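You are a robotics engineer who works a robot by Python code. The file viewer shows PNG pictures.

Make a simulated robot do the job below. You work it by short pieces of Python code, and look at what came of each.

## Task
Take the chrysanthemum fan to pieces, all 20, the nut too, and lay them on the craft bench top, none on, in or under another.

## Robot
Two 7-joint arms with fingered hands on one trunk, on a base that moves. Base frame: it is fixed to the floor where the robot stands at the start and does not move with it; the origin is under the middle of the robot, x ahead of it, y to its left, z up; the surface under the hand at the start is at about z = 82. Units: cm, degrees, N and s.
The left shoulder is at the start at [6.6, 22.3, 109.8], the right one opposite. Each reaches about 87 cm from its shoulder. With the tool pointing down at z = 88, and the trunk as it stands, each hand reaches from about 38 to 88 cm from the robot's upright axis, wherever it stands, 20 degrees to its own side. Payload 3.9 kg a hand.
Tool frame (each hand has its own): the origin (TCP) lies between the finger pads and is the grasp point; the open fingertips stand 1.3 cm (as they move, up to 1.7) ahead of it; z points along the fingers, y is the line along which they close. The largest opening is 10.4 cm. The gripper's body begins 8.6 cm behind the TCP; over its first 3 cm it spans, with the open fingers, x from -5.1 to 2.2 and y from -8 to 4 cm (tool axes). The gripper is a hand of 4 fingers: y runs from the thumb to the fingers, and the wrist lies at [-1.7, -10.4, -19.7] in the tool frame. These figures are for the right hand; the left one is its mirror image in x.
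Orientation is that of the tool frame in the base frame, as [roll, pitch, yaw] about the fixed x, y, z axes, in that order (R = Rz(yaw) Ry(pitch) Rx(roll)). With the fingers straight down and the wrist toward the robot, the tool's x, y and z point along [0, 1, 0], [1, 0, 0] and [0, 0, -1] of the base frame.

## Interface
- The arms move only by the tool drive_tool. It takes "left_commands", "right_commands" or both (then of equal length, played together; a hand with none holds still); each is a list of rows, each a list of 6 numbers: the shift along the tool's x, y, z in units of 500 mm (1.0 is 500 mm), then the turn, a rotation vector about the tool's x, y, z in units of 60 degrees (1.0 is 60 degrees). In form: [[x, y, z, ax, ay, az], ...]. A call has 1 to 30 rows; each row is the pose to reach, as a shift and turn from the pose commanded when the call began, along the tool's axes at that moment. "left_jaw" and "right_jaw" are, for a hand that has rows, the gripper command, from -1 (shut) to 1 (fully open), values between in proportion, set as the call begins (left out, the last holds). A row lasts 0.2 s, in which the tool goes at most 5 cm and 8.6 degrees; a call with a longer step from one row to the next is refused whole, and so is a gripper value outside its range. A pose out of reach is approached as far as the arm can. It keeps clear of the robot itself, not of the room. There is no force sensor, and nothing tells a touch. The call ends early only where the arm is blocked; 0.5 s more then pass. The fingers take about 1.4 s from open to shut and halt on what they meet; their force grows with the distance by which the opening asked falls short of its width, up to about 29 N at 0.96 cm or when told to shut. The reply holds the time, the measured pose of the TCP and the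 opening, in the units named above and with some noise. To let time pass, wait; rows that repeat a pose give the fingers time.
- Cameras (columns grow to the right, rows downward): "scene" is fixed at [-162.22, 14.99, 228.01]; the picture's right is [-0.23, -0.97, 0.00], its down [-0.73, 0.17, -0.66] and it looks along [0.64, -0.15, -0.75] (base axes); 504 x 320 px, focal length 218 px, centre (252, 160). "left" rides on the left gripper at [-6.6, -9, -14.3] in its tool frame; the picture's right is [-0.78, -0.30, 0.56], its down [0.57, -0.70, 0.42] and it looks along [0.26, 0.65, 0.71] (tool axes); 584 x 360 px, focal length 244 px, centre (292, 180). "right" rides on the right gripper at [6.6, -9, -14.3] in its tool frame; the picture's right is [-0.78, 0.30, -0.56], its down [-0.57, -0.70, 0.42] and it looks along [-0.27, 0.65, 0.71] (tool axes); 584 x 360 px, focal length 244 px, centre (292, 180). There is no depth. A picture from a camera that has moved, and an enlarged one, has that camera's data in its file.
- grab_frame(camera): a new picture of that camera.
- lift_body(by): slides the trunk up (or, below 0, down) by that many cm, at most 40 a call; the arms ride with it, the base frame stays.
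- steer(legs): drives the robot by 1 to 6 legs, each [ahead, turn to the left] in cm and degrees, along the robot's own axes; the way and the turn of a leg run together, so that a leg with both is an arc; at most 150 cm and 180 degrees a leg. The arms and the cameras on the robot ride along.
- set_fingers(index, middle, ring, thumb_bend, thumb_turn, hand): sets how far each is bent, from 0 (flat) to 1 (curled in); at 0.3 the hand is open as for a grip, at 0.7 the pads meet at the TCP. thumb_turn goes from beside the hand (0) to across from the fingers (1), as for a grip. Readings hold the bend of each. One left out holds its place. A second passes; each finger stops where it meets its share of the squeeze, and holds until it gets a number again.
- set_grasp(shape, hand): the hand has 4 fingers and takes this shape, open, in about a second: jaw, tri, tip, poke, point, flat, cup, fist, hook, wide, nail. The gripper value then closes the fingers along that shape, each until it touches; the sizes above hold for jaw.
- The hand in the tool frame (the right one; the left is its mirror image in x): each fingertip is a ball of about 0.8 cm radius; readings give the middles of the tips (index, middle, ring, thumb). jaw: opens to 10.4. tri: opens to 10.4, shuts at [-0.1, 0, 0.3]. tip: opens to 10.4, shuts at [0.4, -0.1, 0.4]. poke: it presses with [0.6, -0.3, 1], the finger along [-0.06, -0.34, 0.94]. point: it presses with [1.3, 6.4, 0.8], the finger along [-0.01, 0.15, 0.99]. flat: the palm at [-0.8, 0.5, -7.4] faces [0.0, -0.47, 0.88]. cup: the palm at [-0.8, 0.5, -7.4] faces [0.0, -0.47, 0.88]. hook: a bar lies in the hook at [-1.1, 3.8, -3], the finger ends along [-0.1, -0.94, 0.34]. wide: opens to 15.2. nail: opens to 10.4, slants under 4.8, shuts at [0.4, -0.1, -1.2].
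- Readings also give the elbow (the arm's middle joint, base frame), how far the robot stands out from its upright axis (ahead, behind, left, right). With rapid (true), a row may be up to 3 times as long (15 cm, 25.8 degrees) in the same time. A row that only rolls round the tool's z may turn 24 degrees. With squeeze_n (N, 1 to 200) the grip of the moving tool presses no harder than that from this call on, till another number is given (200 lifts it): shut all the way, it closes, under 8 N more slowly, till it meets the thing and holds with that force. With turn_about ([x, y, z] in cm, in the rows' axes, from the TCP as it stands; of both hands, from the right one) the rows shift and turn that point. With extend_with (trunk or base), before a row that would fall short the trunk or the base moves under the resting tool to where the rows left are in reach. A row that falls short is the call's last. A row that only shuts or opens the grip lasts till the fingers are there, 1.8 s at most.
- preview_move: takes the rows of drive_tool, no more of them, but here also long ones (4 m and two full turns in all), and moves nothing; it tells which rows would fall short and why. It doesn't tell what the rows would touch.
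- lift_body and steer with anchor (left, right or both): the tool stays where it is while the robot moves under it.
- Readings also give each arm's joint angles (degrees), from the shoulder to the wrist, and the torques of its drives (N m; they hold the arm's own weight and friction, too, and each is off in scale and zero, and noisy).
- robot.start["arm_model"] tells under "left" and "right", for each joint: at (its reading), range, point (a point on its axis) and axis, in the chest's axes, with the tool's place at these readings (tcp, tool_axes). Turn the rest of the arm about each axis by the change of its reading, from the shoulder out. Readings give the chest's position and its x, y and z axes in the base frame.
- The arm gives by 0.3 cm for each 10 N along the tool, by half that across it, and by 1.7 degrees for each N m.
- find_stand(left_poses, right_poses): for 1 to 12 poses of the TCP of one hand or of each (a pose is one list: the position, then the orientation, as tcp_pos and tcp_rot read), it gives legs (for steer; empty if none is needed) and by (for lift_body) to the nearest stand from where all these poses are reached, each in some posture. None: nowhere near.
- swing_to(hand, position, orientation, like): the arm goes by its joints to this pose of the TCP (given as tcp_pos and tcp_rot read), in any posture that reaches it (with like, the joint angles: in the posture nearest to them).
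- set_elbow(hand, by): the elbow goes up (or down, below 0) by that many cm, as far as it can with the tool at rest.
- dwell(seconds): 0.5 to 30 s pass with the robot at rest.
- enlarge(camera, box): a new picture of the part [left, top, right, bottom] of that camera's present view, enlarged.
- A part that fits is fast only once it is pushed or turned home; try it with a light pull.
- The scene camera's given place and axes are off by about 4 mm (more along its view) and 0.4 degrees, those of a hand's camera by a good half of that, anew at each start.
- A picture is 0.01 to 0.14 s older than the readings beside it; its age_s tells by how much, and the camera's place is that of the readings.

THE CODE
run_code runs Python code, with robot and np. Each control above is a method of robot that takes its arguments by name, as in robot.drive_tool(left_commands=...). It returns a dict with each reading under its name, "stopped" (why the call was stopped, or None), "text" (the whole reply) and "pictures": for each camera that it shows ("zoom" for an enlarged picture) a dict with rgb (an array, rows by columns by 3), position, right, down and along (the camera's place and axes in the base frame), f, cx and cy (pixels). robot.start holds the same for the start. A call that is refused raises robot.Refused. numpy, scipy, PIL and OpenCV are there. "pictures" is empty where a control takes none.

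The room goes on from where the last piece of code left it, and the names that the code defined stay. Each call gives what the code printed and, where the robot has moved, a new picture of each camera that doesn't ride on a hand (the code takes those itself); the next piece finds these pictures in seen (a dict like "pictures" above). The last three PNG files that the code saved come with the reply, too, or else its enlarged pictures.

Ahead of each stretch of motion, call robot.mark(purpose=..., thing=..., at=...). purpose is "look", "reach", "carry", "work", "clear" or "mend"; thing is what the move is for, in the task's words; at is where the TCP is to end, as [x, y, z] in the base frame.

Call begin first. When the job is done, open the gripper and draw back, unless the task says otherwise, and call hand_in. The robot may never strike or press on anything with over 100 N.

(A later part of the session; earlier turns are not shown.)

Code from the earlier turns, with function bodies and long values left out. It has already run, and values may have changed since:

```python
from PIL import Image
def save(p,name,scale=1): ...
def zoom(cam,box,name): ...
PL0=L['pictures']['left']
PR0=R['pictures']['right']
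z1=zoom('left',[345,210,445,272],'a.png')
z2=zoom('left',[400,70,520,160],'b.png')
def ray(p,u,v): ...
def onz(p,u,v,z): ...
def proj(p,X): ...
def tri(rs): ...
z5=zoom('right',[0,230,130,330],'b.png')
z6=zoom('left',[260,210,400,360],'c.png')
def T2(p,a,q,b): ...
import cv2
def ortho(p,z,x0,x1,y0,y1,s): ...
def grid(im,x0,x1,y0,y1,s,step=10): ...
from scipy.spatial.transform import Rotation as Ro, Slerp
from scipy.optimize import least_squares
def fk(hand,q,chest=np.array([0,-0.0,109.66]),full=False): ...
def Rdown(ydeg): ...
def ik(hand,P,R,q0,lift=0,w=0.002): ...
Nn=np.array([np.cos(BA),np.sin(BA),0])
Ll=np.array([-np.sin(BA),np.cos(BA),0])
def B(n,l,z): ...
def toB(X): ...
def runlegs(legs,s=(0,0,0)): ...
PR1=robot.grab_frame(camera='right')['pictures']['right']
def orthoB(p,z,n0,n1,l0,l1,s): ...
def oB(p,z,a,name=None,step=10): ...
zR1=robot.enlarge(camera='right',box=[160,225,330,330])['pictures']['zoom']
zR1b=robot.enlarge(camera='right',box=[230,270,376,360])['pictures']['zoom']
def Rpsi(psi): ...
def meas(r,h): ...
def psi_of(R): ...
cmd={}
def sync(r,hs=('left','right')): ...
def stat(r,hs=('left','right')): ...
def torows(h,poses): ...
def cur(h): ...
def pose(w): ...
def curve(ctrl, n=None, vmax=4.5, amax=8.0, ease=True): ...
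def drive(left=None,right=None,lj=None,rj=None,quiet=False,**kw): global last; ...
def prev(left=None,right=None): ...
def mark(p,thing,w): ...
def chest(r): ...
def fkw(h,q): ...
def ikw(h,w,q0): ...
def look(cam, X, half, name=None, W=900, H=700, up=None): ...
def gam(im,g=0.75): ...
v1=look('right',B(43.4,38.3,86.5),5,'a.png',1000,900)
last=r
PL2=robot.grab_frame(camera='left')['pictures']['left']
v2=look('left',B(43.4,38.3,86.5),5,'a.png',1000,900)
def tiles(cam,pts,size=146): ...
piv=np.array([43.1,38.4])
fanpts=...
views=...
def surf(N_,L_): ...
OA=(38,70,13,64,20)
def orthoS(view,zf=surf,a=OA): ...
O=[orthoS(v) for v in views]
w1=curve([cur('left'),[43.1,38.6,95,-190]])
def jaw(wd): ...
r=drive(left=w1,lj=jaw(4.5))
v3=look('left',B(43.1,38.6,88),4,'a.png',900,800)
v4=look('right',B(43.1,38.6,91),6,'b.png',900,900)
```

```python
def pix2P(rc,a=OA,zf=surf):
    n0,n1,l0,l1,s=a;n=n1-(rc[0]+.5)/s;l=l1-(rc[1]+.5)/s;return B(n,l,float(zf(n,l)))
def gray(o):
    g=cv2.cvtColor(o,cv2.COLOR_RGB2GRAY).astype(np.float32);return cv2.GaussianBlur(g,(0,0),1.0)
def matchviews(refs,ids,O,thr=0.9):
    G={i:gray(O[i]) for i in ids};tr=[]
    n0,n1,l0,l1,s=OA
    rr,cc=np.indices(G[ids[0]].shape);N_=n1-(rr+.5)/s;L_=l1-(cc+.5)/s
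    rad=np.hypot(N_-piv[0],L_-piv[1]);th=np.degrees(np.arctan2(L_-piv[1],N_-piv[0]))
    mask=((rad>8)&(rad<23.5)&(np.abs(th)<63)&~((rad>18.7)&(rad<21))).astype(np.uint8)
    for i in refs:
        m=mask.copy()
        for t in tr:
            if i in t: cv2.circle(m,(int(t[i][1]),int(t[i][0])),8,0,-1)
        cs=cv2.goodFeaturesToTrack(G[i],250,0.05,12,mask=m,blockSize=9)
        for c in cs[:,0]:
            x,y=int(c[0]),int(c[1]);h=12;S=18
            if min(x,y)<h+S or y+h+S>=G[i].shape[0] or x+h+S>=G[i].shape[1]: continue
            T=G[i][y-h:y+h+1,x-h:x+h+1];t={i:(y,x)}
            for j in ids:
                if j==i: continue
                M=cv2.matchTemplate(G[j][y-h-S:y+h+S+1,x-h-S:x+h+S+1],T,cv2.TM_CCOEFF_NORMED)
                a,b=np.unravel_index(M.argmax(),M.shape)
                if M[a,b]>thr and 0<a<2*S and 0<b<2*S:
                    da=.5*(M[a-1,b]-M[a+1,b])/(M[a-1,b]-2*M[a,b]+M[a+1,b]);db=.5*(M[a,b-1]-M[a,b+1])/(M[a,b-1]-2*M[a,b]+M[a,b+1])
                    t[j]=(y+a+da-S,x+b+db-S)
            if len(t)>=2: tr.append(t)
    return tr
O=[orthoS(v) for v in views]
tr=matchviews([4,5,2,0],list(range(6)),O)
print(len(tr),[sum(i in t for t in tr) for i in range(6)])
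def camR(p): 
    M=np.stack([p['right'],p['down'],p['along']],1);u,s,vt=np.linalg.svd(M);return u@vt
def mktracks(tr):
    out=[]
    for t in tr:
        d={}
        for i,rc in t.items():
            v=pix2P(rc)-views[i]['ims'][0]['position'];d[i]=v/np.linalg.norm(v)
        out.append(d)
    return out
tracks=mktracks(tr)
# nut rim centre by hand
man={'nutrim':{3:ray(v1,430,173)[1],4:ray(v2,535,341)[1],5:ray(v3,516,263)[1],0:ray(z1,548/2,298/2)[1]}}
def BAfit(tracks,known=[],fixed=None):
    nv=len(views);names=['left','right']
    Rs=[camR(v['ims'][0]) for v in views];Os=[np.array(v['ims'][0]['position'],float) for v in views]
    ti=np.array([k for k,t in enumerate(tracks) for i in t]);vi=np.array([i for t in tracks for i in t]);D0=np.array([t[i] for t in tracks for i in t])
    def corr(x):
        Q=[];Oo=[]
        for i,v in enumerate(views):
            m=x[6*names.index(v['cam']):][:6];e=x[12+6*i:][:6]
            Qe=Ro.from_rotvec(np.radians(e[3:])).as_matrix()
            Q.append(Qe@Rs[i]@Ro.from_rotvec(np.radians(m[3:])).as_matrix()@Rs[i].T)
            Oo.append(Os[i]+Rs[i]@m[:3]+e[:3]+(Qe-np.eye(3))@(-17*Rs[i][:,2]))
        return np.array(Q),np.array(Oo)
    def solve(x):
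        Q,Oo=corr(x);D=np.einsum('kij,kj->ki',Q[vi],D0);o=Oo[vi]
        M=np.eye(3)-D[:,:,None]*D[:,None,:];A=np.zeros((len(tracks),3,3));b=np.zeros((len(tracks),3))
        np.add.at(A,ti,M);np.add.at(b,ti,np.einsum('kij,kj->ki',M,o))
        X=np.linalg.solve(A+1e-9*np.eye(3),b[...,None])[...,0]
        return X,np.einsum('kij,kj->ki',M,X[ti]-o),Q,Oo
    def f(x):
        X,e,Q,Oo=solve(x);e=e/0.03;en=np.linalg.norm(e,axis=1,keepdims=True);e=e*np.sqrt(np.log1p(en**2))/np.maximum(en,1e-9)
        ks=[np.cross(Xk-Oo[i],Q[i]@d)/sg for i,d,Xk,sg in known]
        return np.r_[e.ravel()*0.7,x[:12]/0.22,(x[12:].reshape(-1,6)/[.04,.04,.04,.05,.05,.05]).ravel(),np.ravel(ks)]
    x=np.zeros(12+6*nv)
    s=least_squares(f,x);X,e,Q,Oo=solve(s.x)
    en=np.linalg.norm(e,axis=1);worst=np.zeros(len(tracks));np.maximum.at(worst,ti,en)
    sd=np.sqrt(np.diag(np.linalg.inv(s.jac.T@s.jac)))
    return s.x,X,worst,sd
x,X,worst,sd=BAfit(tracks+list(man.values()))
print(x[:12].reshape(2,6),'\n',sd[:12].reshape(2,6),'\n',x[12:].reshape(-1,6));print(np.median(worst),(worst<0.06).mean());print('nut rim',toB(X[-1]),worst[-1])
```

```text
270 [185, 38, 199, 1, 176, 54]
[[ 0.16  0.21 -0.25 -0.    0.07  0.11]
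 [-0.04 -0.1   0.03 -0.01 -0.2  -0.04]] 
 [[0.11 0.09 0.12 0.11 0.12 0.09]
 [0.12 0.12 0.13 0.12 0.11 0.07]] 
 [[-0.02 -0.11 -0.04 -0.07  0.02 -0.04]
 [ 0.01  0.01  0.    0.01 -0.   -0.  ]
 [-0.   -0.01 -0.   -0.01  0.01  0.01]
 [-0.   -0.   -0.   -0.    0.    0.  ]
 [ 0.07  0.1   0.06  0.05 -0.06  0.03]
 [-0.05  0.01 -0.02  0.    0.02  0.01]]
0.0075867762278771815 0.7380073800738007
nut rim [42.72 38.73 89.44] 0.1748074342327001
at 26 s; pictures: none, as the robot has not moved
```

```python
good=[t for t,w in zip(tracks,worst[:len(tracks)]) if w<0.06]
Pm,Rm=meas(last,'left');ft=np.array(last['left_fingertips'])
known=[(3,ray(v4,691,143)[1],Pm+Rm@ft[3],0.08),(3,ray(v4,254,203)[1],Pm+Rm@ft[1],0.08)]
# view 3 matched with a looser threshold on coarser patches
tr3=matchviews([3],[0,2,3,4,5],O,thr=0.8);t3=mktracks(tr3);print(len(t3))
man['tailpin']={0:ray(z1,882/2,359/2)[1],3:ray(v1,441,795)[1],4:ray(v2,722,524)[1]}
x,X,worst,sd=BAfit(good+t3+list(man.values()),known)
allt=good+t3;good2=[t for t,w in zip(allt,worst) if w<0.07];print(sum(3 in t for t in good2))
x,X,worst,sd=BAfit(good2+list(man.values())*4,known)
print(x[:12].reshape(2,6),'\n',sd[:12].reshape(2,6),'\n',x[12:].reshape(-1,6));print(toB(X[-2:]),worst[-2:])
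Xb=toB(X[:len(good2)]);pv=toB(X[-2])[:2]
rad=np.hypot(*(Xb[:,:2]-pv).T);th=np.degrees(np.arctan2(Xb[:,1]-pv[1],Xb[:,0]-pv[0]))
im=np.full((700,1200,3),255,np.uint8)
for z in np.arange(83,88,0.5):
    cv2.line(im,(0,int((88-z)*140)),(1200,int((88-z)*140)),(220,220,220));cv2.putText(im,str(z),(0,int((88-z)*140)),0,.5,(0,0,0))
for a in range(-70,71,10):
    cv2.line(im,(int(600-a*8),0),(int(600-a*8),700),(220,220,220));cv2.putText(im,str(a),(int(600-a*8),690),0,.5,(0,0,0))
for a,r_,z,t in zip(th,rad,Xb[:,2],good2): cv2.circle(im,(int(600-a*8),int((88-z)*140)),2+(len(t)>2),(255,0,0) if r_<20 else (0,0,255),-1)
Image.fromarray(im).save('a.png')
```

```text
15
2
[[ 0.15  0.22 -0.29 -0.03  0.2   0.12]
 [-0.08 -0.03  0.07 -0.1  -0.25 -0.04]] 
 [[0.07 0.08 0.08 0.11 0.11 0.08]
 [0.09 0.11 0.07 0.12 0.11 0.07]] 
 [[-0.03 -0.07 -0.05 -0.04  0.04 -0.05]
 [ 0.01  0.02  0.    0.02 -0.   -0.  ]
 [ 0.02 -0.01  0.01 -0.02 -0.01  0.02]
 [ 0.   -0.02 -0.02 -0.02  0.01 -0.01]
 [ 0.06  0.06  0.05  0.02 -0.05  0.03]
 [-0.02  0.01  0.    0.01  0.01  0.02]]
[[42.71 38.69 89.24]
 [41.89 36.49 83.57]] [0.18 0.03]
at 26 s; pictures: a.png
```

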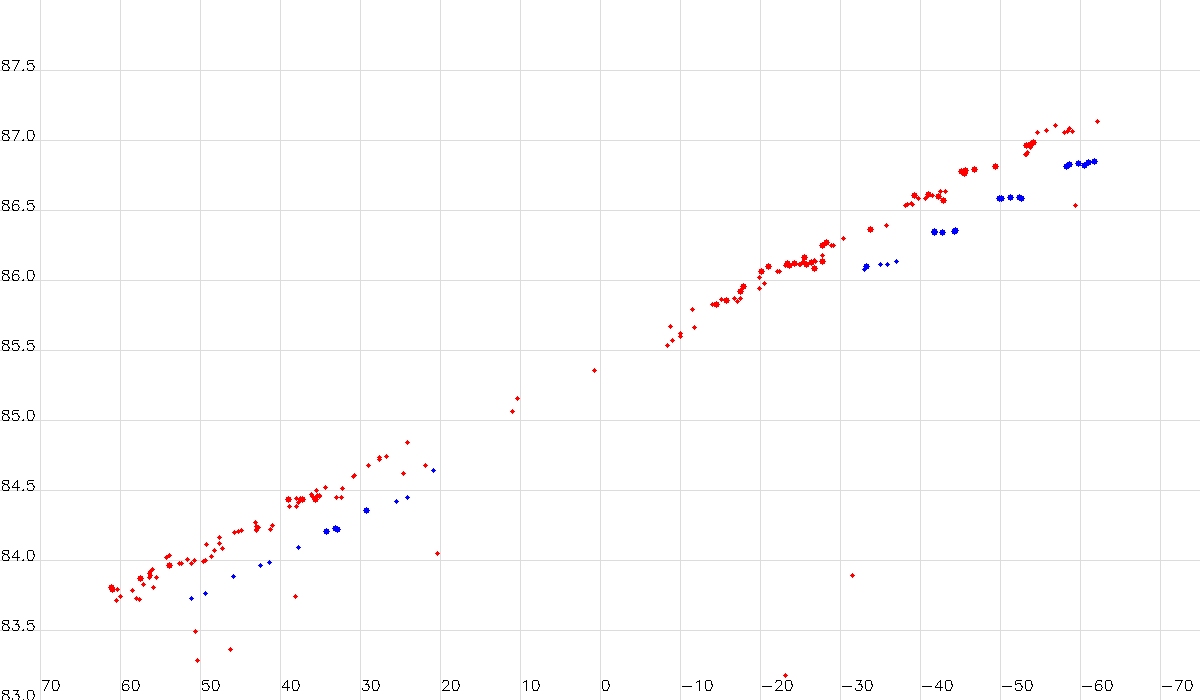

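```python
MT={'left':x[:6].copy(),'right':x[6:12].copy()}
def fix(p,cam=None,e=None):
    cam=cam or p['cam'];m=MT[cam];base=p.get('src',p);Rc=camR(base)
    Q=Rc@Ro.from_rotvec(np.radians(m[3:])).as_matrix()@Rc.T;o=np.array(p['position'],float)+Rc@m[:3]
    if e is not None:
        Qe=Ro.from_rotvec(np.radians(e[3:])).as_matrix();Q=Qe@Q;o=o+e[:3]+(Qe-np.eye(3))@(-17*Rc[:,2])
    q=dict(p);q.update(position=o,right=Q@np.array(p['right']),down=Q@np.array(p['down']),along=Q@np.array(p['along']));return q
def circ(c,r,z): return np.array([B(c[0]+r*np.cos(a),c[1]+r*np.sin(a),z) for a in np.linspace(0,2*np.pi,49)])
def overlay(p,polys,col=(0,255,255),im=None):
    im=gam(p['rgb']).copy() if im is None else im
    for P in polys: cv2.polylines(im,[np.round((proj(p,P)-.5)*16).astype(np.int32)],False,col,1,cv2.LINE_AA,4)
    return im
E=x[12:].reshape(-1,6)
def shownut(c,zs=(89.2,88.15,87.4)):
    ps=[circ(c,1.0,zs[0]),circ(c,1.0,zs[1]),circ(c,0.8,zs[2])];ims=[]
    for v,cam,i in ((v1,'right',3),(v2,'left',4),(v3,'left',5)):
        p=fix(v,cam,E[i]);im=overlay(p,ps);u,w=proj(p,B(*c,88.6)).astype(int)
        ims.append(cv2.resize(im[max(0,w-200):w+200,u-200:u+200],(400,400)))
    Image.fromarray(np.hstack(ims)).save('a.png')
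shownut((42.71,38.69))
```

```text
at 26 s; pictures: a.png
```

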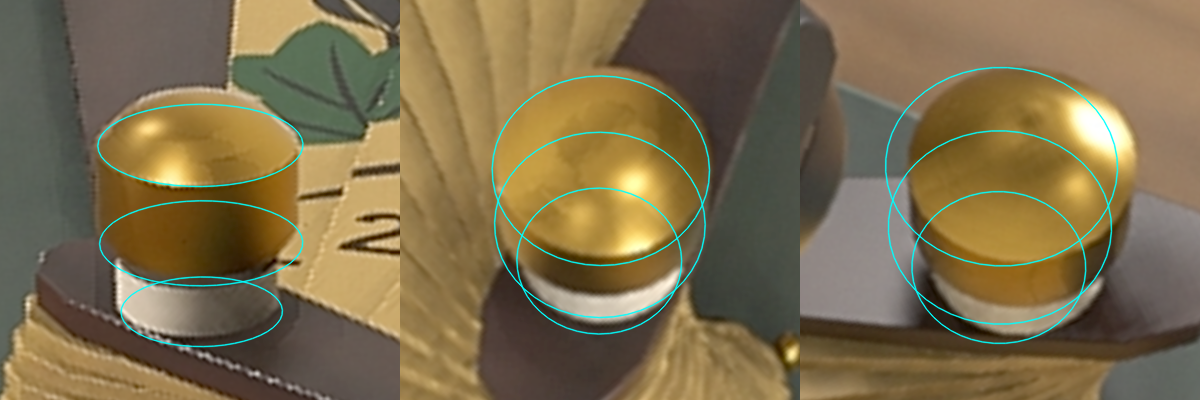

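```python
for p in views[5]['ims'][:3]+[views[5]['ims'][-1],v3['src']]: print(p['position'],np.array(p['along']).tolist(),p['age_s'])
p=robot.grab_frame(camera='left');print(p['text'],p['taken']);p=p['pictures']['left'];print(p['position'],np.array(p['along']).tolist())
CAM={'left':np.array([-6.6,-9,-14.3]),'right':np.array([6.6,-9,-14.3])}
CR={'left':Rdown(0).T@camR(PL0),'right':Ro.from_euler('xyz',robot.start['right_tcp_rot'],degrees=True).as_matrix().T@camR(PR0)}
for h,p0 in (('left',PL0),('right',PR0)):
    P,R=meas(robot.start,h);print(R.T@(p0['position']-P));CAM[h]=R.T@(p0['position']-P);CR[h]=R.T@camR(p0)
def tcp_from(p,h):
    R=camR(p)@CR[h].T;return np.array(p['position'])-R@CAM[h],R
print(toB(tcp_from(p,'left')[0]),toB(meas(last,'left')[0]))
v3b=look('left',B(43.1,38.6,88),4,None,900,800)
Image.fromarray(np.hstack([v3['rgb'][100:500,300:700],v3b['rgb'][100:500,300:700]])).save('a.png')
Image.fromarray(cv2.addWeighted(O[5],.5,O[4],.5,0)).save('b.png')
```

```text
[ 44.73  52.63 109.31] [-0.651, -0.2705, -0.7092] 0.054
[ 44.73  52.63 109.31] [-0.651, -0.2705, -0.7092] 0.054
[ 44.73  52.63 109.31] [-0.651, -0.2705, -0.7092] 0.054
[ 44.73  52.63 109.31] [-0.651, -0.2705, -0.7092] 0.054
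[ 44.73  52.63 109.31] [-0.651, -0.2705, -0.7092] 0.054
taken 
[ 44.73  52.63 109.31] [-0.651, -0.2705, -0.7092]
[ -6.62  -8.92 -14.37]
[  6.63  -9.03 -14.3 ]
[43.46 38.75 95.  ] [43.29 38.65 95.01]
at 26 s; pictures: a.png, b.png
```

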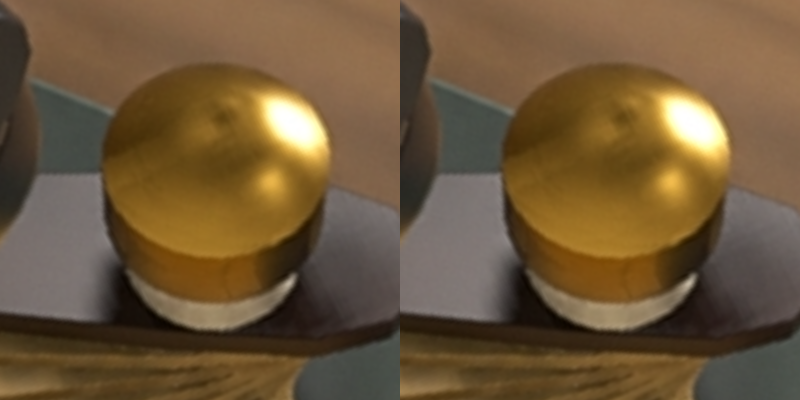

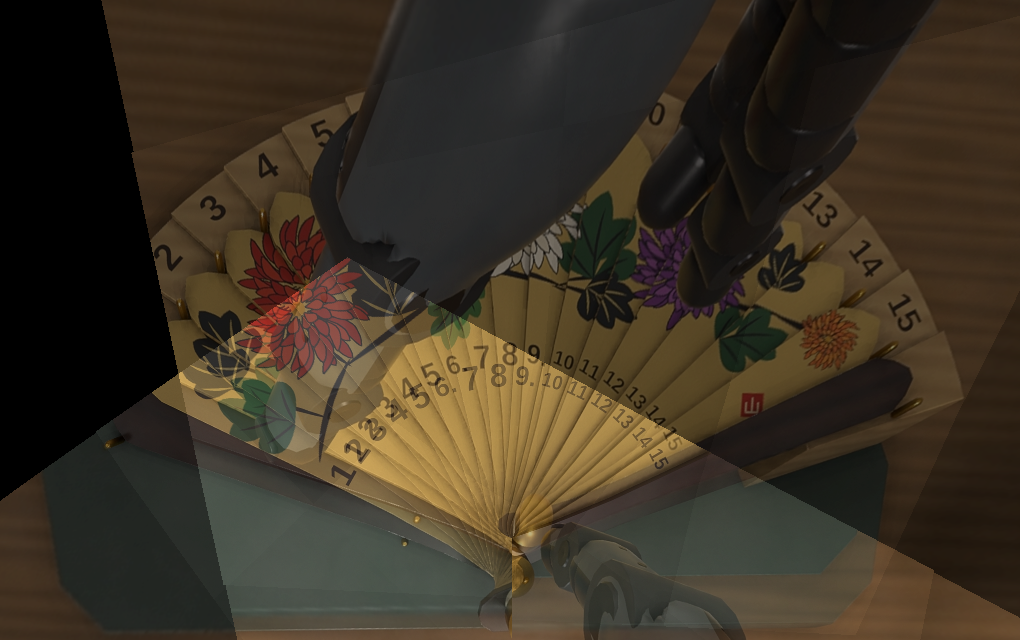

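```python
def fixedview(i): return dict(cam=views[i]['cam'],ims=[fix(p,views[i]['cam']) for p in views[i]['ims']])
def rawdir(i,X):
    p=views[i]['ims'][0];q=fix(p,views[i]['cam']);Q=np.stack([q['right'],q['down'],q['along']],1)@np.linalg.inv(np.stack([p['right'],p['down'],p['along']],1))
    d=Q.T@(X-q['position']);return d/np.linalg.norm(d)
def alltracks(refs,ids,thr=0.9):
    O={i:orthoS(fixedview(i)) for i in ids}
    return [{i:rawdir(i,pix2P(rc)) for i,rc in t.items()} for t in matchviews(refs,ids,O,thr)]
tk=alltracks([5,4,2,0],list(range(6)))+alltracks([3],[0,2,3,4,5],0.75)
man['nutrim']={3:ray(v1,430,171)[1],4:ray(v2,535,343)[1],5:ray(v3,516,263)[1],0:ray(z1,548/2,298/2)[1]}
x,X,worst,sd=BAfit(tk+list(man.values()),known)
good2=[t for t,w in zip(tk,worst) if w<0.07];print(len(tk),[sum(i in t for t in good2) for i in range(6)])
x,X,worst,sd=BAfit(good2+list(man.values())*4,known)
print(x[:12].reshape(2,6),'\n',sd[:12].reshape(2,6),'\n',x[12:].reshape(-1,6));print(toB(X[-2:]),worst[-2:])
MT={'left':x[:6].copy(),'right':x[6:12].copy()};E=x[12:].reshape(-1,6)
shownut(toB(X[-2])[:2],(toB(X[-2])[2],toB(X[-2])[2]-0.95,toB(X[-2])[2]-1.7))
```

```text
326 [185, 24, 187, 7, 151, 97]
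[[ 0.08  0.28 -0.41 -0.09  0.25  0.18]
 [-0.15  0.04 -0.04 -0.05 -0.26 -0.01]] 
 [[0.06 0.06 0.06 0.1  0.09 0.07]
 [0.08 0.1  0.07 0.11 0.1  0.06]] 
 [[-0.01 -0.03 -0.06 -0.01  0.03 -0.05]
 [-0.    0.03  0.01  0.02  0.   -0.  ]
 [ 0.02 -0.01  0.02 -0.02 -0.01  0.04]
 [ 0.01 -0.02 -0.03 -0.01  0.   -0.04]
 [ 0.02  0.03  0.03 -0.01 -0.03  0.02]
 [ 0.   -0.    0.03  0.01 -0.    0.02]]
[[42.7  38.72 89.19]
 [41.86 36.58 83.48]] [0.09 0.06]
at 26 s; pictures: a.png
```

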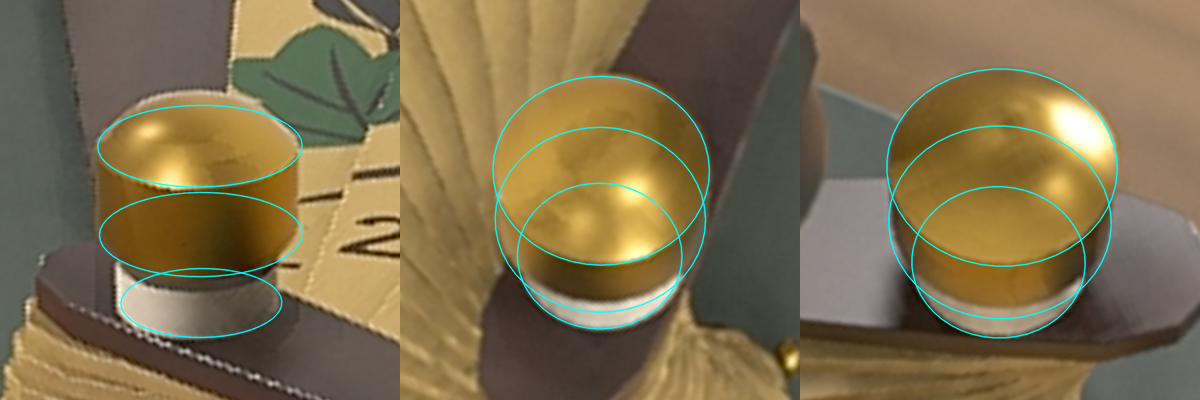

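```python
piv=np.array([42.70,38.72])
mark('reach','the nut',[*piv,89.2])
c=cur('left')
r=drive(left=curve([c,[piv[0]-.1,piv[1],92,-190],[piv[0]-.1,piv[1],89.25,-190]],vmax=1.5))
v4=look('right',B(*piv,88.5),4,'b.png',900,700);v3=look('left',B(*piv,88.5),4,'a.png',900,700)
```

```text
t=27.1 left nlz [42.63 38.88 89.33] psi 170.2 err [0.03 0.16 0.08] [-0.3  0.  -0.2] w 4.4 elb [ 30.  61. 118.] q [  82.   10.  -79.   63.  113. -103. -126.]
at 27 s; pictures: scene, b.png, a.png
```

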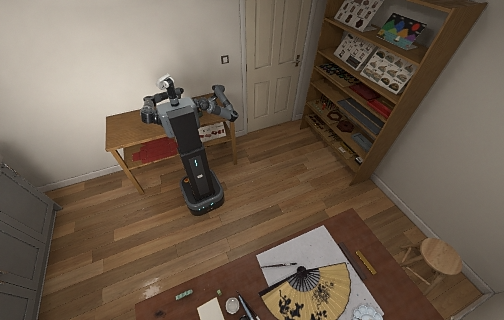

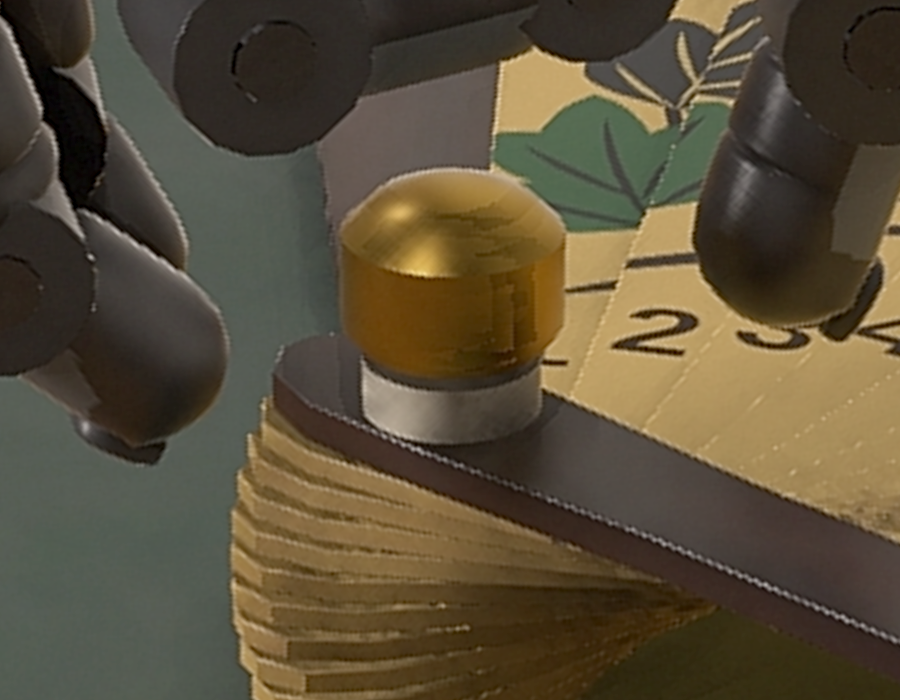

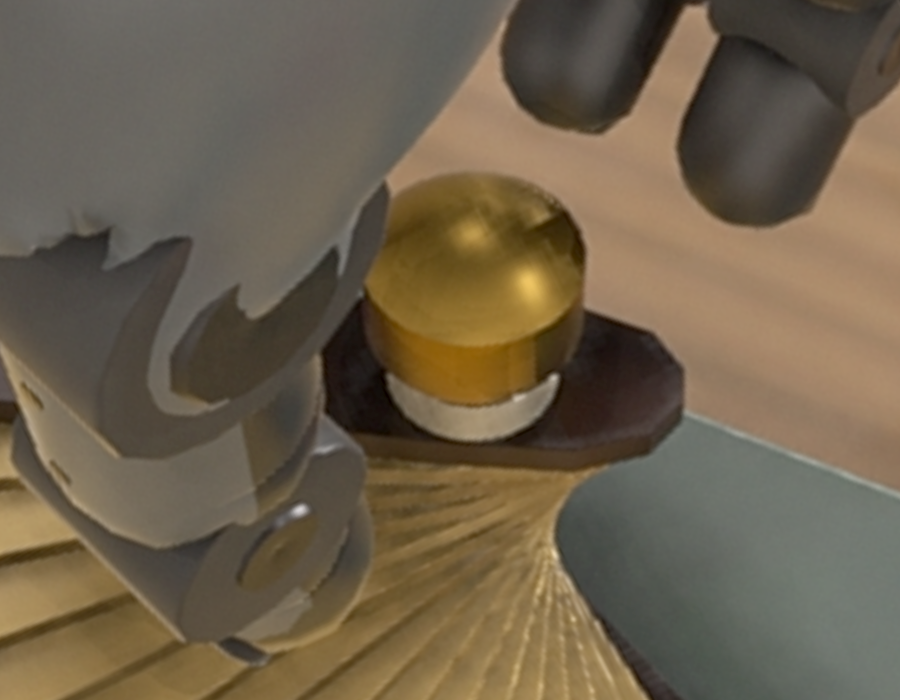

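```python
cmd['left']['P']=cmd['left']['P']+B(0.05,0.1,0.05)
mark('work','the nut (unscrew)',[*piv,89.2])
r=drive(left=[[*piv,89.22,-190]],lj=-1,squeeze_n=16);print(r['left_fingertips'],r['left_bend'])
va=look('right',B(*piv,87.5),4,'a.png',900,900)
r=drive(left=[[*piv,89.22+0.05*i/14,-190+120*i/15] for i in range(1,16)]);print(r['left_fingertips'],r['left_bend'],r['left_joint torques'])
vb=look('right',B(*piv,87.5),4,'b.png',900,900);vc=look('left',B(*piv,88.5),4,'c.png',900,700)
```

```text
t=27.8 left nlz [42.82 38.68 89.18] psi 170.3 err [ 0.12 -0.04 -0.04] [-0.3  0.  -0.3] w 3.13 elb [ 30.  61. 118.] q [  82.   10.  -79.   62.  113. -103. -126.]
[[-0.92, 2.34, 0.36], [1.09, 2.29, 0.42], [3.08, -0.76, -5.34], [-0.01, -2.38, 0.33]] [0.58, 0.58, 0.95, 0.57, 1.0]
t=31.8 left nlz [42.74 38.83 89.19] psi -70.0 err [ 0.04  0.11 -0.08] [ 0.1 -0.4  0. ] w 1.06 elb [ 27.  78. 122.] q [ 81.  47. -97. 114.  67. -29.  19.]
[[-0.81, 1.27, 0.35], [1.15, 1.32, 0.33], [3.02, -0.48, -6.39], [0.06, -1.27, 0.2]] [0.67, 0.66, 1.0, 0.66, 1.0] [11.0, 1.21, 10.45, 0.48, -1.29, 0.66, 0.04]
at 32 s; pictures: scene, a.png, b.png, c.png
```

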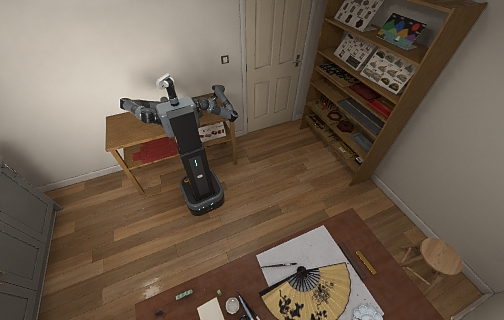

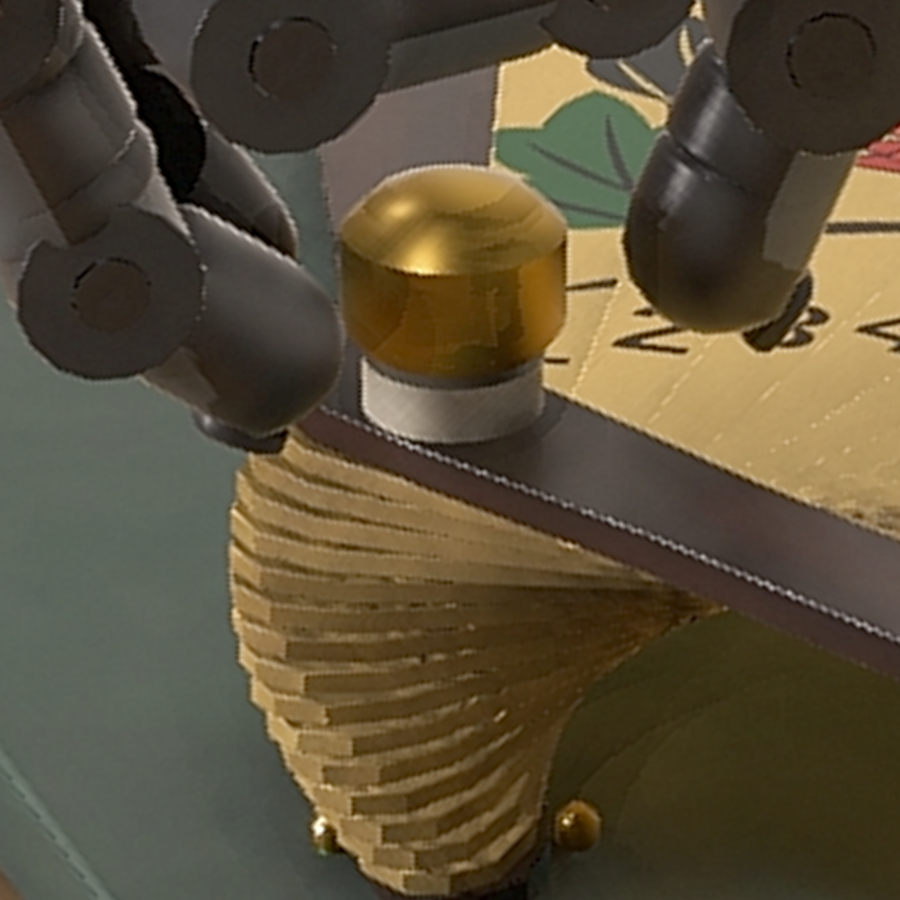

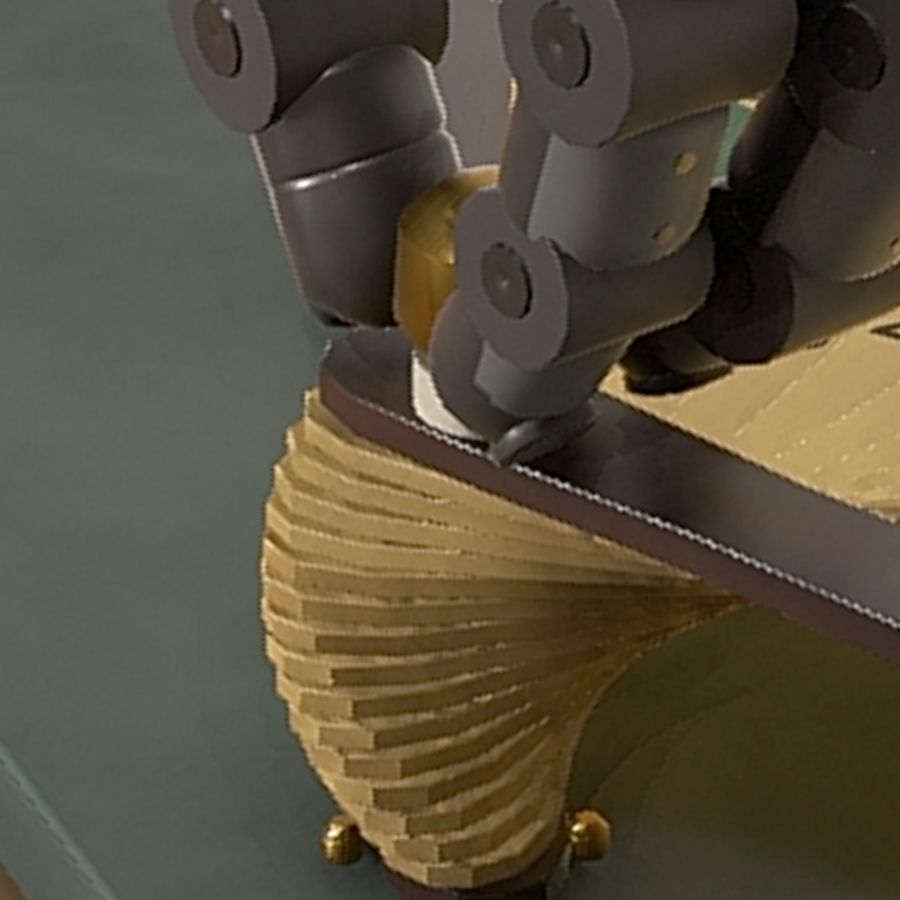

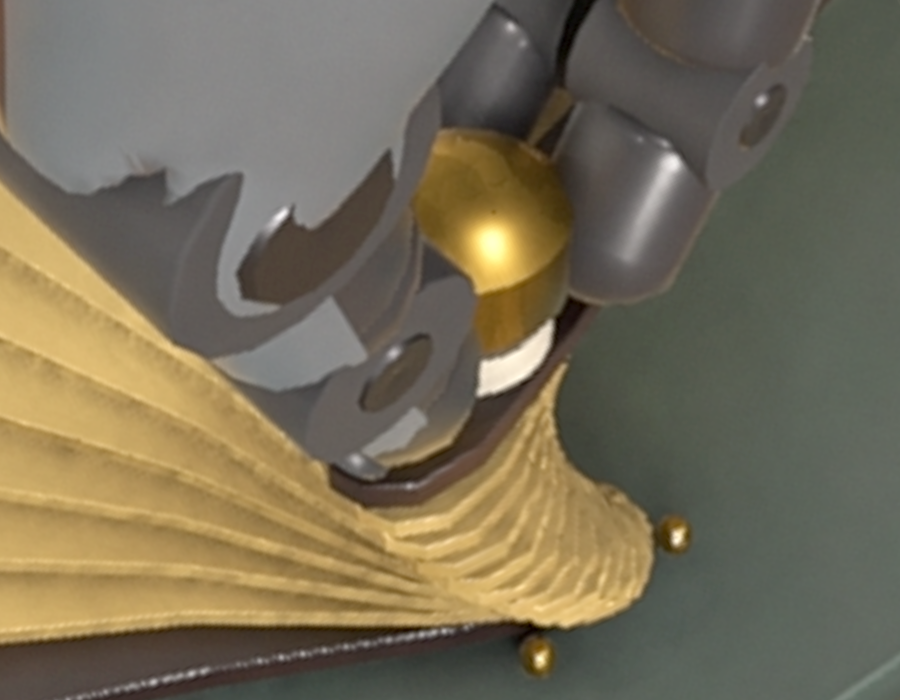

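```python
def nutim(v,c,z=89.19,half=260):
    p=fix(v);ps=[circ(c,1.0,z),circ(c,1.0,z-.95)]
    im=overlay(p,ps);im=overlay(p,[circ(piv,0.8,87.47)],(255,0,0),im)
    im=overlay(p,[circ((41.86,36.58),.18,83.48)],(255,0,0),im)
    return im
Pm,Rm=meas(last,'left');c=toB(Pm+Rm@np.array([0.17,0.2,0]));print(c)
Image.fromarray(np.hstack([nutim(vb,c)[:700,150:750],nutim(vc,c)[:,200:800]])).save('a.png')
```

```text
[42.97 38.7  89.19]
at 32 s; pictures: a.png
```

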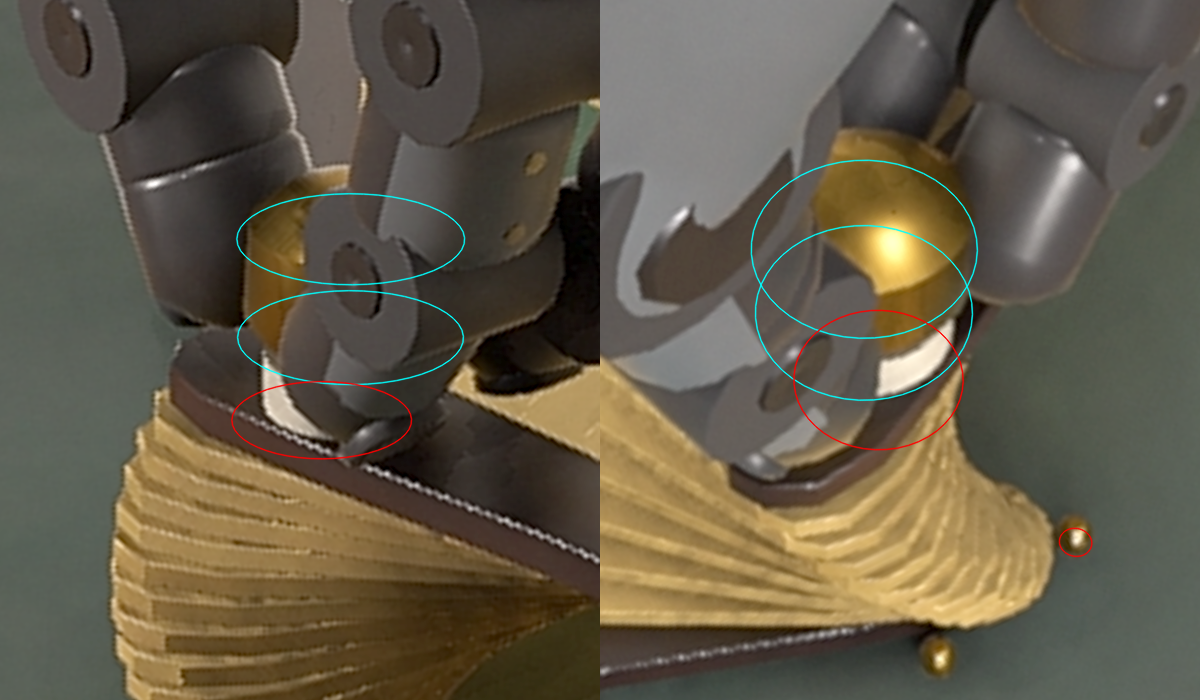

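```python
def about(psi,z,off,c=None):
    c=piv if c is None else c
    o=toB(Rpsi(psi)@np.array([off[0],off[1],0]));return [c[0]-o[0],c[1]-o[1],z,psi]
off=np.array([0.12,0.38])
w=[about(-70+7.5*i,89.30+0.1*i/12,off*min(1,i/3)) for i in range(1,13)]
prev(left=w)
r=drive(left=w);print(r['left_fingertips'],r['left_bend'],r['left_joint torques'])
vb=look('right',B(*piv,87.5),4,None,900,900);vc=look('left',B(*piv,88.5),4,None,900,700)
Image.fromarray(np.hstack([nutim(vb,piv)[:700,150:750],nutim(vc,piv)[:,200:800]])).save('a.png')
```

```text
every row is in reach
left fingertips at the last pose, as now bent (base frame): [[36.3, 45.5, 88.9], [35.3, 47.2, 88.9], [32.8, 47.9, 95.7], [33.6, 44.9, 89.1]]
t=34.7 left nlz [42.56 38.37 89.23] psi 20.1 err [ 0.17 -0.11 -0.17] [ 0.1 -0.1 -0.1] w 0.94 elb [ 27.  71. 110.] q [  61.   25.  -83.  112.   27. -100.  112.]
[[-0.8, 1.25, 0.3], [1.09, 1.24, 0.33], [3.02, -0.48, -6.39], [0.01, -1.37, 0.3]] [0.67, 0.66, 1.0, 0.67, 1.0] [10.61, -0.91, 10.31, 2.99, -2.4, -0.53, 0.07]
at 35 s; pictures: scene, a.png
```

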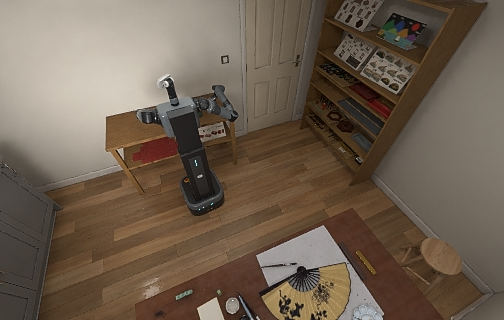

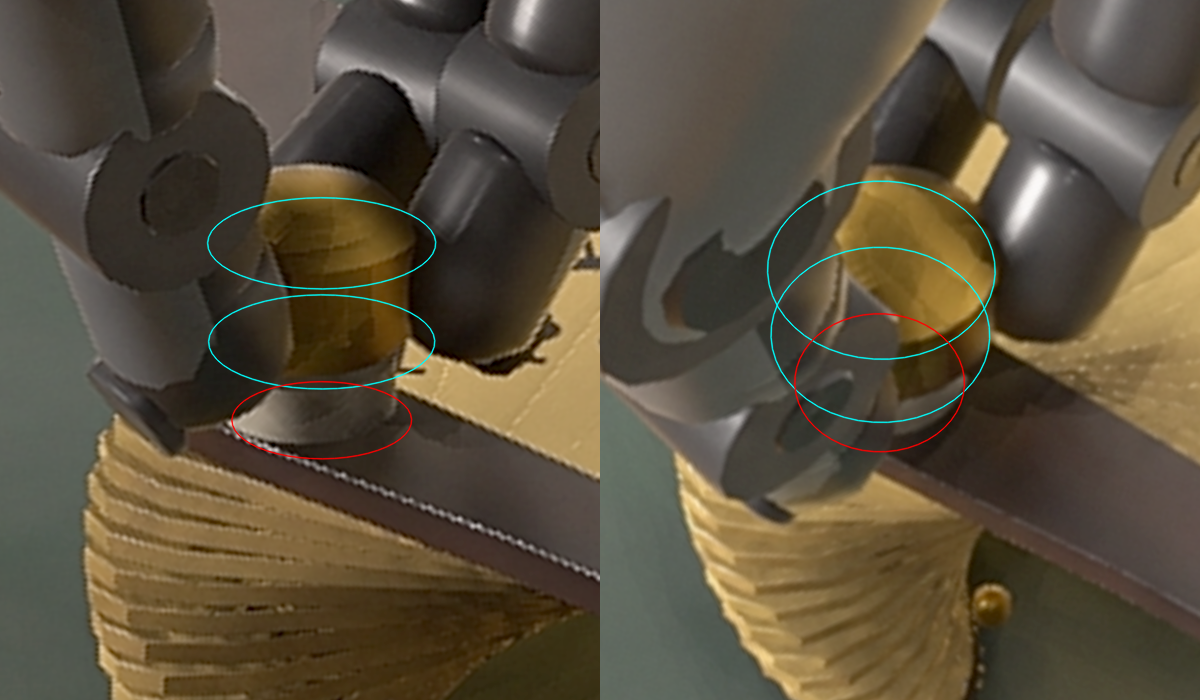

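```python
def align(v,ref,box):
    g=gray(v['rgb']);T=gray(ref['rgb'])[box[1]:box[3],box[0]:box[2]]
    M=cv2.matchTemplate(g,T,cv2.TM_CCOEFF_NORMED);a,b=np.unravel_index(M.argmax(),M.shape);return b-box[0],a-box[1],M.max()
dx,dy,sc=align(vb,va,(540,790,620,870));print(dx,dy,sc)
imb=cv2.warpAffine(vb['rgb'],np.float32([[1,0,-dx],[0,1,-dy]]),(900,900))
im=np.hstack([gam(va['rgb'],.6)[100:,200:700],gam(imb,.6)[100:,200:700]])
for y in (165,275,378,442,560,700,830): cv2.line(im,(0,y-100),(1000,y-100),(0,255,255),1)
Image.fromarray(im).save('a.png')
vd=look('right',B(*piv,83.5),3,'b.png',900,700)
```

```text
8 6 0.8031906
at 35 s; pictures: a.png, b.png
```

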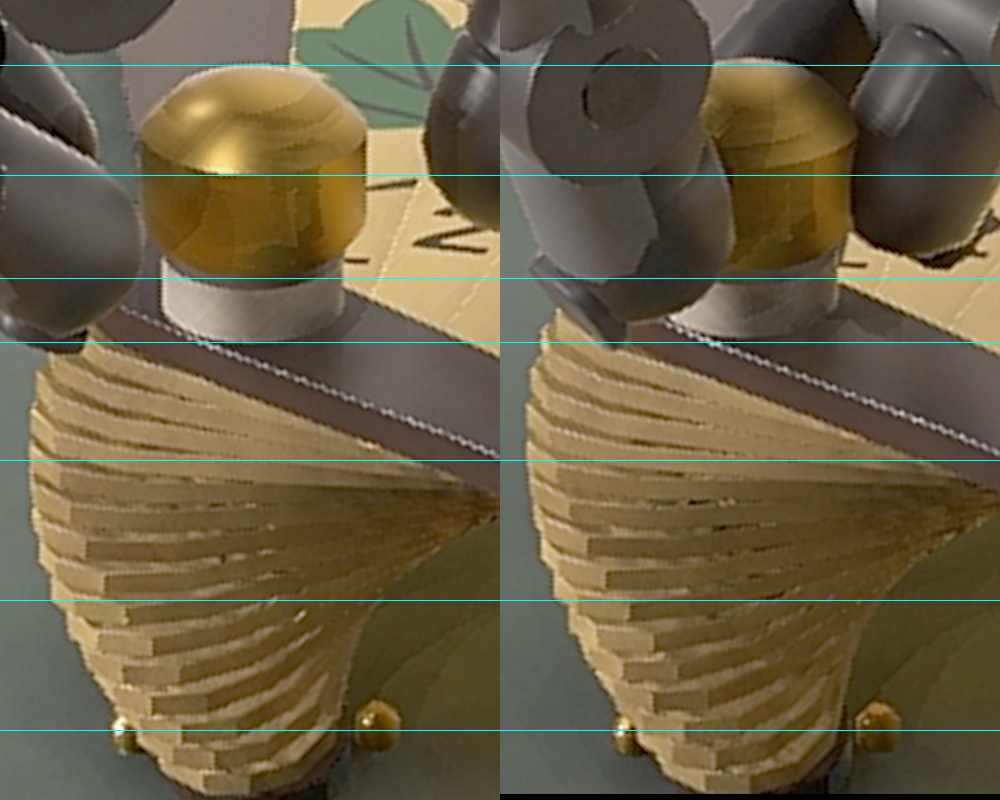

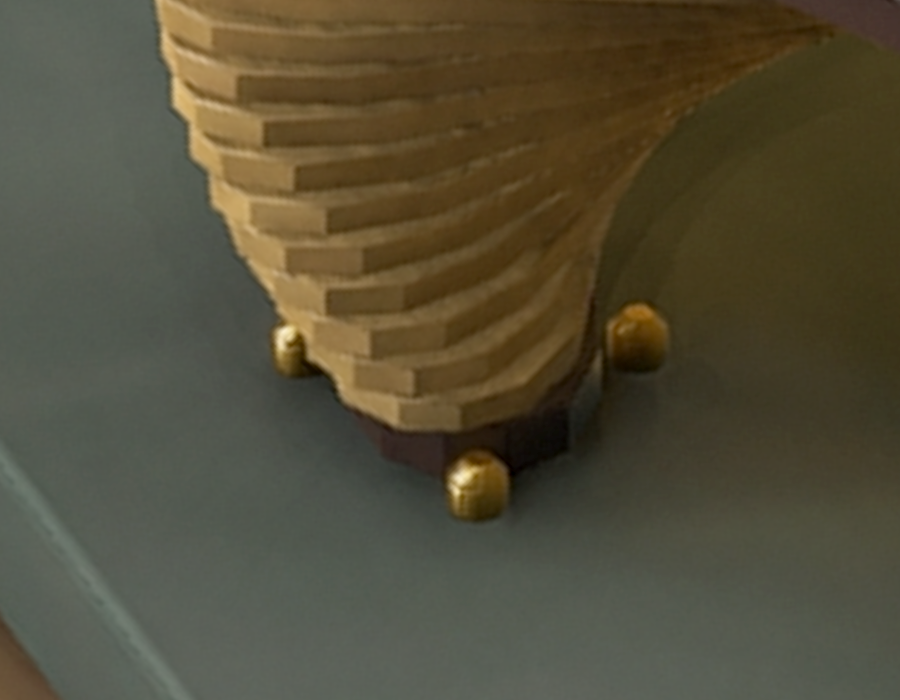

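```python
def grip(h,j,sq=None,quiet=False):
    global last
    a={h+'_commands':[[0.]*6],h+'_jaw':float(j)}
    if sq: a['squeeze_n']=sq
    r=robot.drive_tool(**a);last=r
    if not quiet: stat(r,[h]);print('  tips',r[h+'_fingertips'],r[h+'_bend'])
    return r
def roll(h,dpsi,off,step=18):
    global last
    n=int(np.ceil(abs(dpsi)/step))+1;wt=np.ones(n);wt[0]=wt[-1]=.5;an=np.cumsum(wt)/wt.sum()*dpsi
    o=np.array([off[0],off[1],0.])
    r=robot.drive_tool(**{h+'_commands':[[0,0,0,0,0,float(-a/60)] for a in an],'turn_about':o.tolist()});last=r
    if r['stopped']: print(r['text']);sync(r,[h]);raise RuntimeError('stopped')
    c=cmd[h];ps=c['psi']+dpsi;R=Rpsi(ps);cmd[h]=dict(P=c['P']+c['R']@o-R@o,R=R,psi=ps);stat(r,[h]);return r
grip('left',jaw(3.4))
roll('left',-210,off)
vb=look('right',B(*piv,87.5),4,None,900,900)
def cmp(vb,name='a.png'):
    dx,dy,sc=align(vb,va,(540,790,620,870));print(dx,dy,sc)
    imb=cv2.warpAffine(vb['rgb'],np.float32([[1,0,-dx],[0,1,-dy]]),(900,900))
    im=np.hstack([gam(va['rgb'],.6)[80:500,300:600],gam(imb,.6)[80:500,300:600]]);im=cv2.resize(im,None,fx=2,fy=2,interpolation=cv2.INTER_CUBIC)
    for y in (165,275,378,442): cv2.line(im,(0,2*(y-80)),(1200,2*(y-80)),(0,255,255),1)
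    Image.fromarray(im).save(name)
cmp(vb)
```

```text
t=36.1 left nlz [42.56 38.4  89.25] psi 20.0 err [ 0.18 -0.08 -0.15] [ 0.  -0.1 -0. ] w 3.42 elb [ 27.  71. 110.] q [  61.   25.  -83.  112.   27. -100.  112.]
  tips [[-0.9, 2.39, 0.42], [1.12, 2.51, 0.41], [3.04, -0.64, -5.56], [-0.01, -2.55, 0.27]] [0.57, 0.56, 0.95, 0.57, 1.0]
t=39.3 left nlz [43.14 38.83 89.37] psi 169.9 err [ 0.04  0.06 -0.03] [-0.2 -0.2  0.1] w 3.42 elb [ 30.  60. 119.] q [  83.    9.  -82.   60.  115. -102. -128.]
10 11 0.81096226
at 39 s; pictures: scene, a.png
```

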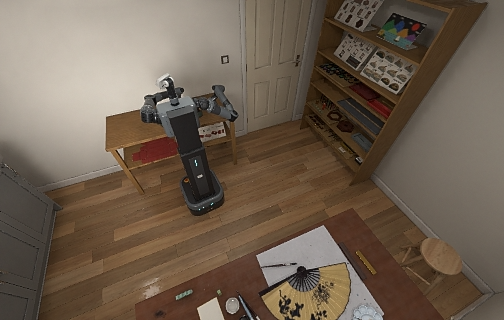

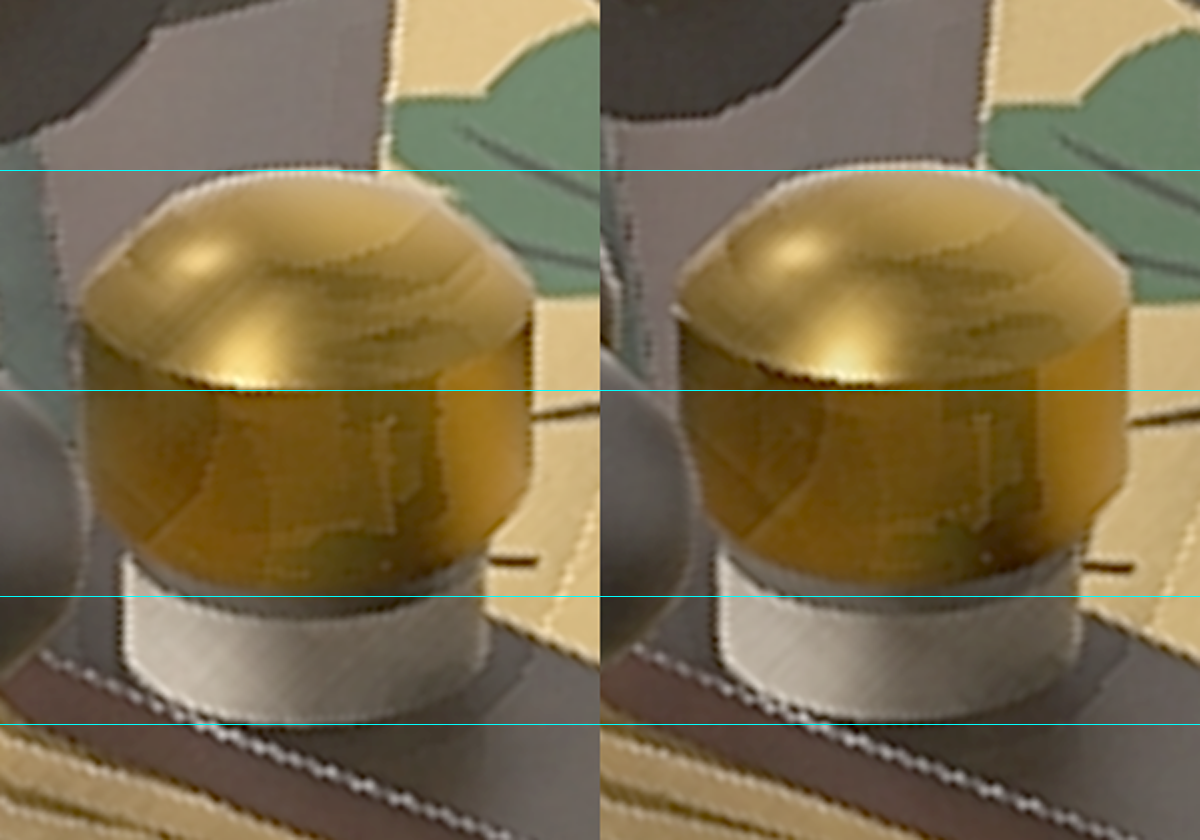

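```python
grip('left',-1,14)
roll('left',220,off,15)
c=cur('left');c[2]+=0.2
r=drive(left=[c]);print(r['left_fingertips'])
vb=look('right',B(*piv,87.5),4,'b.png',900,900);cmp(vb)
```

```text
t=41.2 left nlz [43.15 38.88 89.34] psi 170.1 err [ 0.05  0.11 -0.06] [-0.1 -0.2 -0.1] w 1.35 elb [ 30.  60. 119.] q [  83.    9.  -82.   60.  115. -102. -128.]
  tips [[-0.81, 1.24, 0.43], [1.09, 1.73, 0.31], [3.0, -0.71, -5.94], [-0.03, -1.2, 0.24]] [0.67, 0.64, 0.98, 0.65, 1.0]
t=45.2 left nlz [42.52 38.53 89.29] psi 30.5 err [ 0.09  0.1  -0.11] [ 0.3  0.2 -0.5] w 0.9 elb [ 28.  69. 113.] q [  68.   23.  -87.  109.   37. -103.  126.]
t=45.8 left nlz [42.42 38.57 89.39] psi 30.7 err [-0.01  0.14 -0.21] [ 0.1  0.2 -0.7] w 0.89 elb [ 28.  69. 112.] q [  68.   23.  -87.  109.   37. -103.  126.]
[[-0.72, 0.85, 0.37], [1.09, 1.58, 0.31], [3.03, -0.54, -6.51], [-0.01, -1.09, 0.2]]
15 7 0.87952423
at 46 s; pictures: scene, b.png, a.png
```

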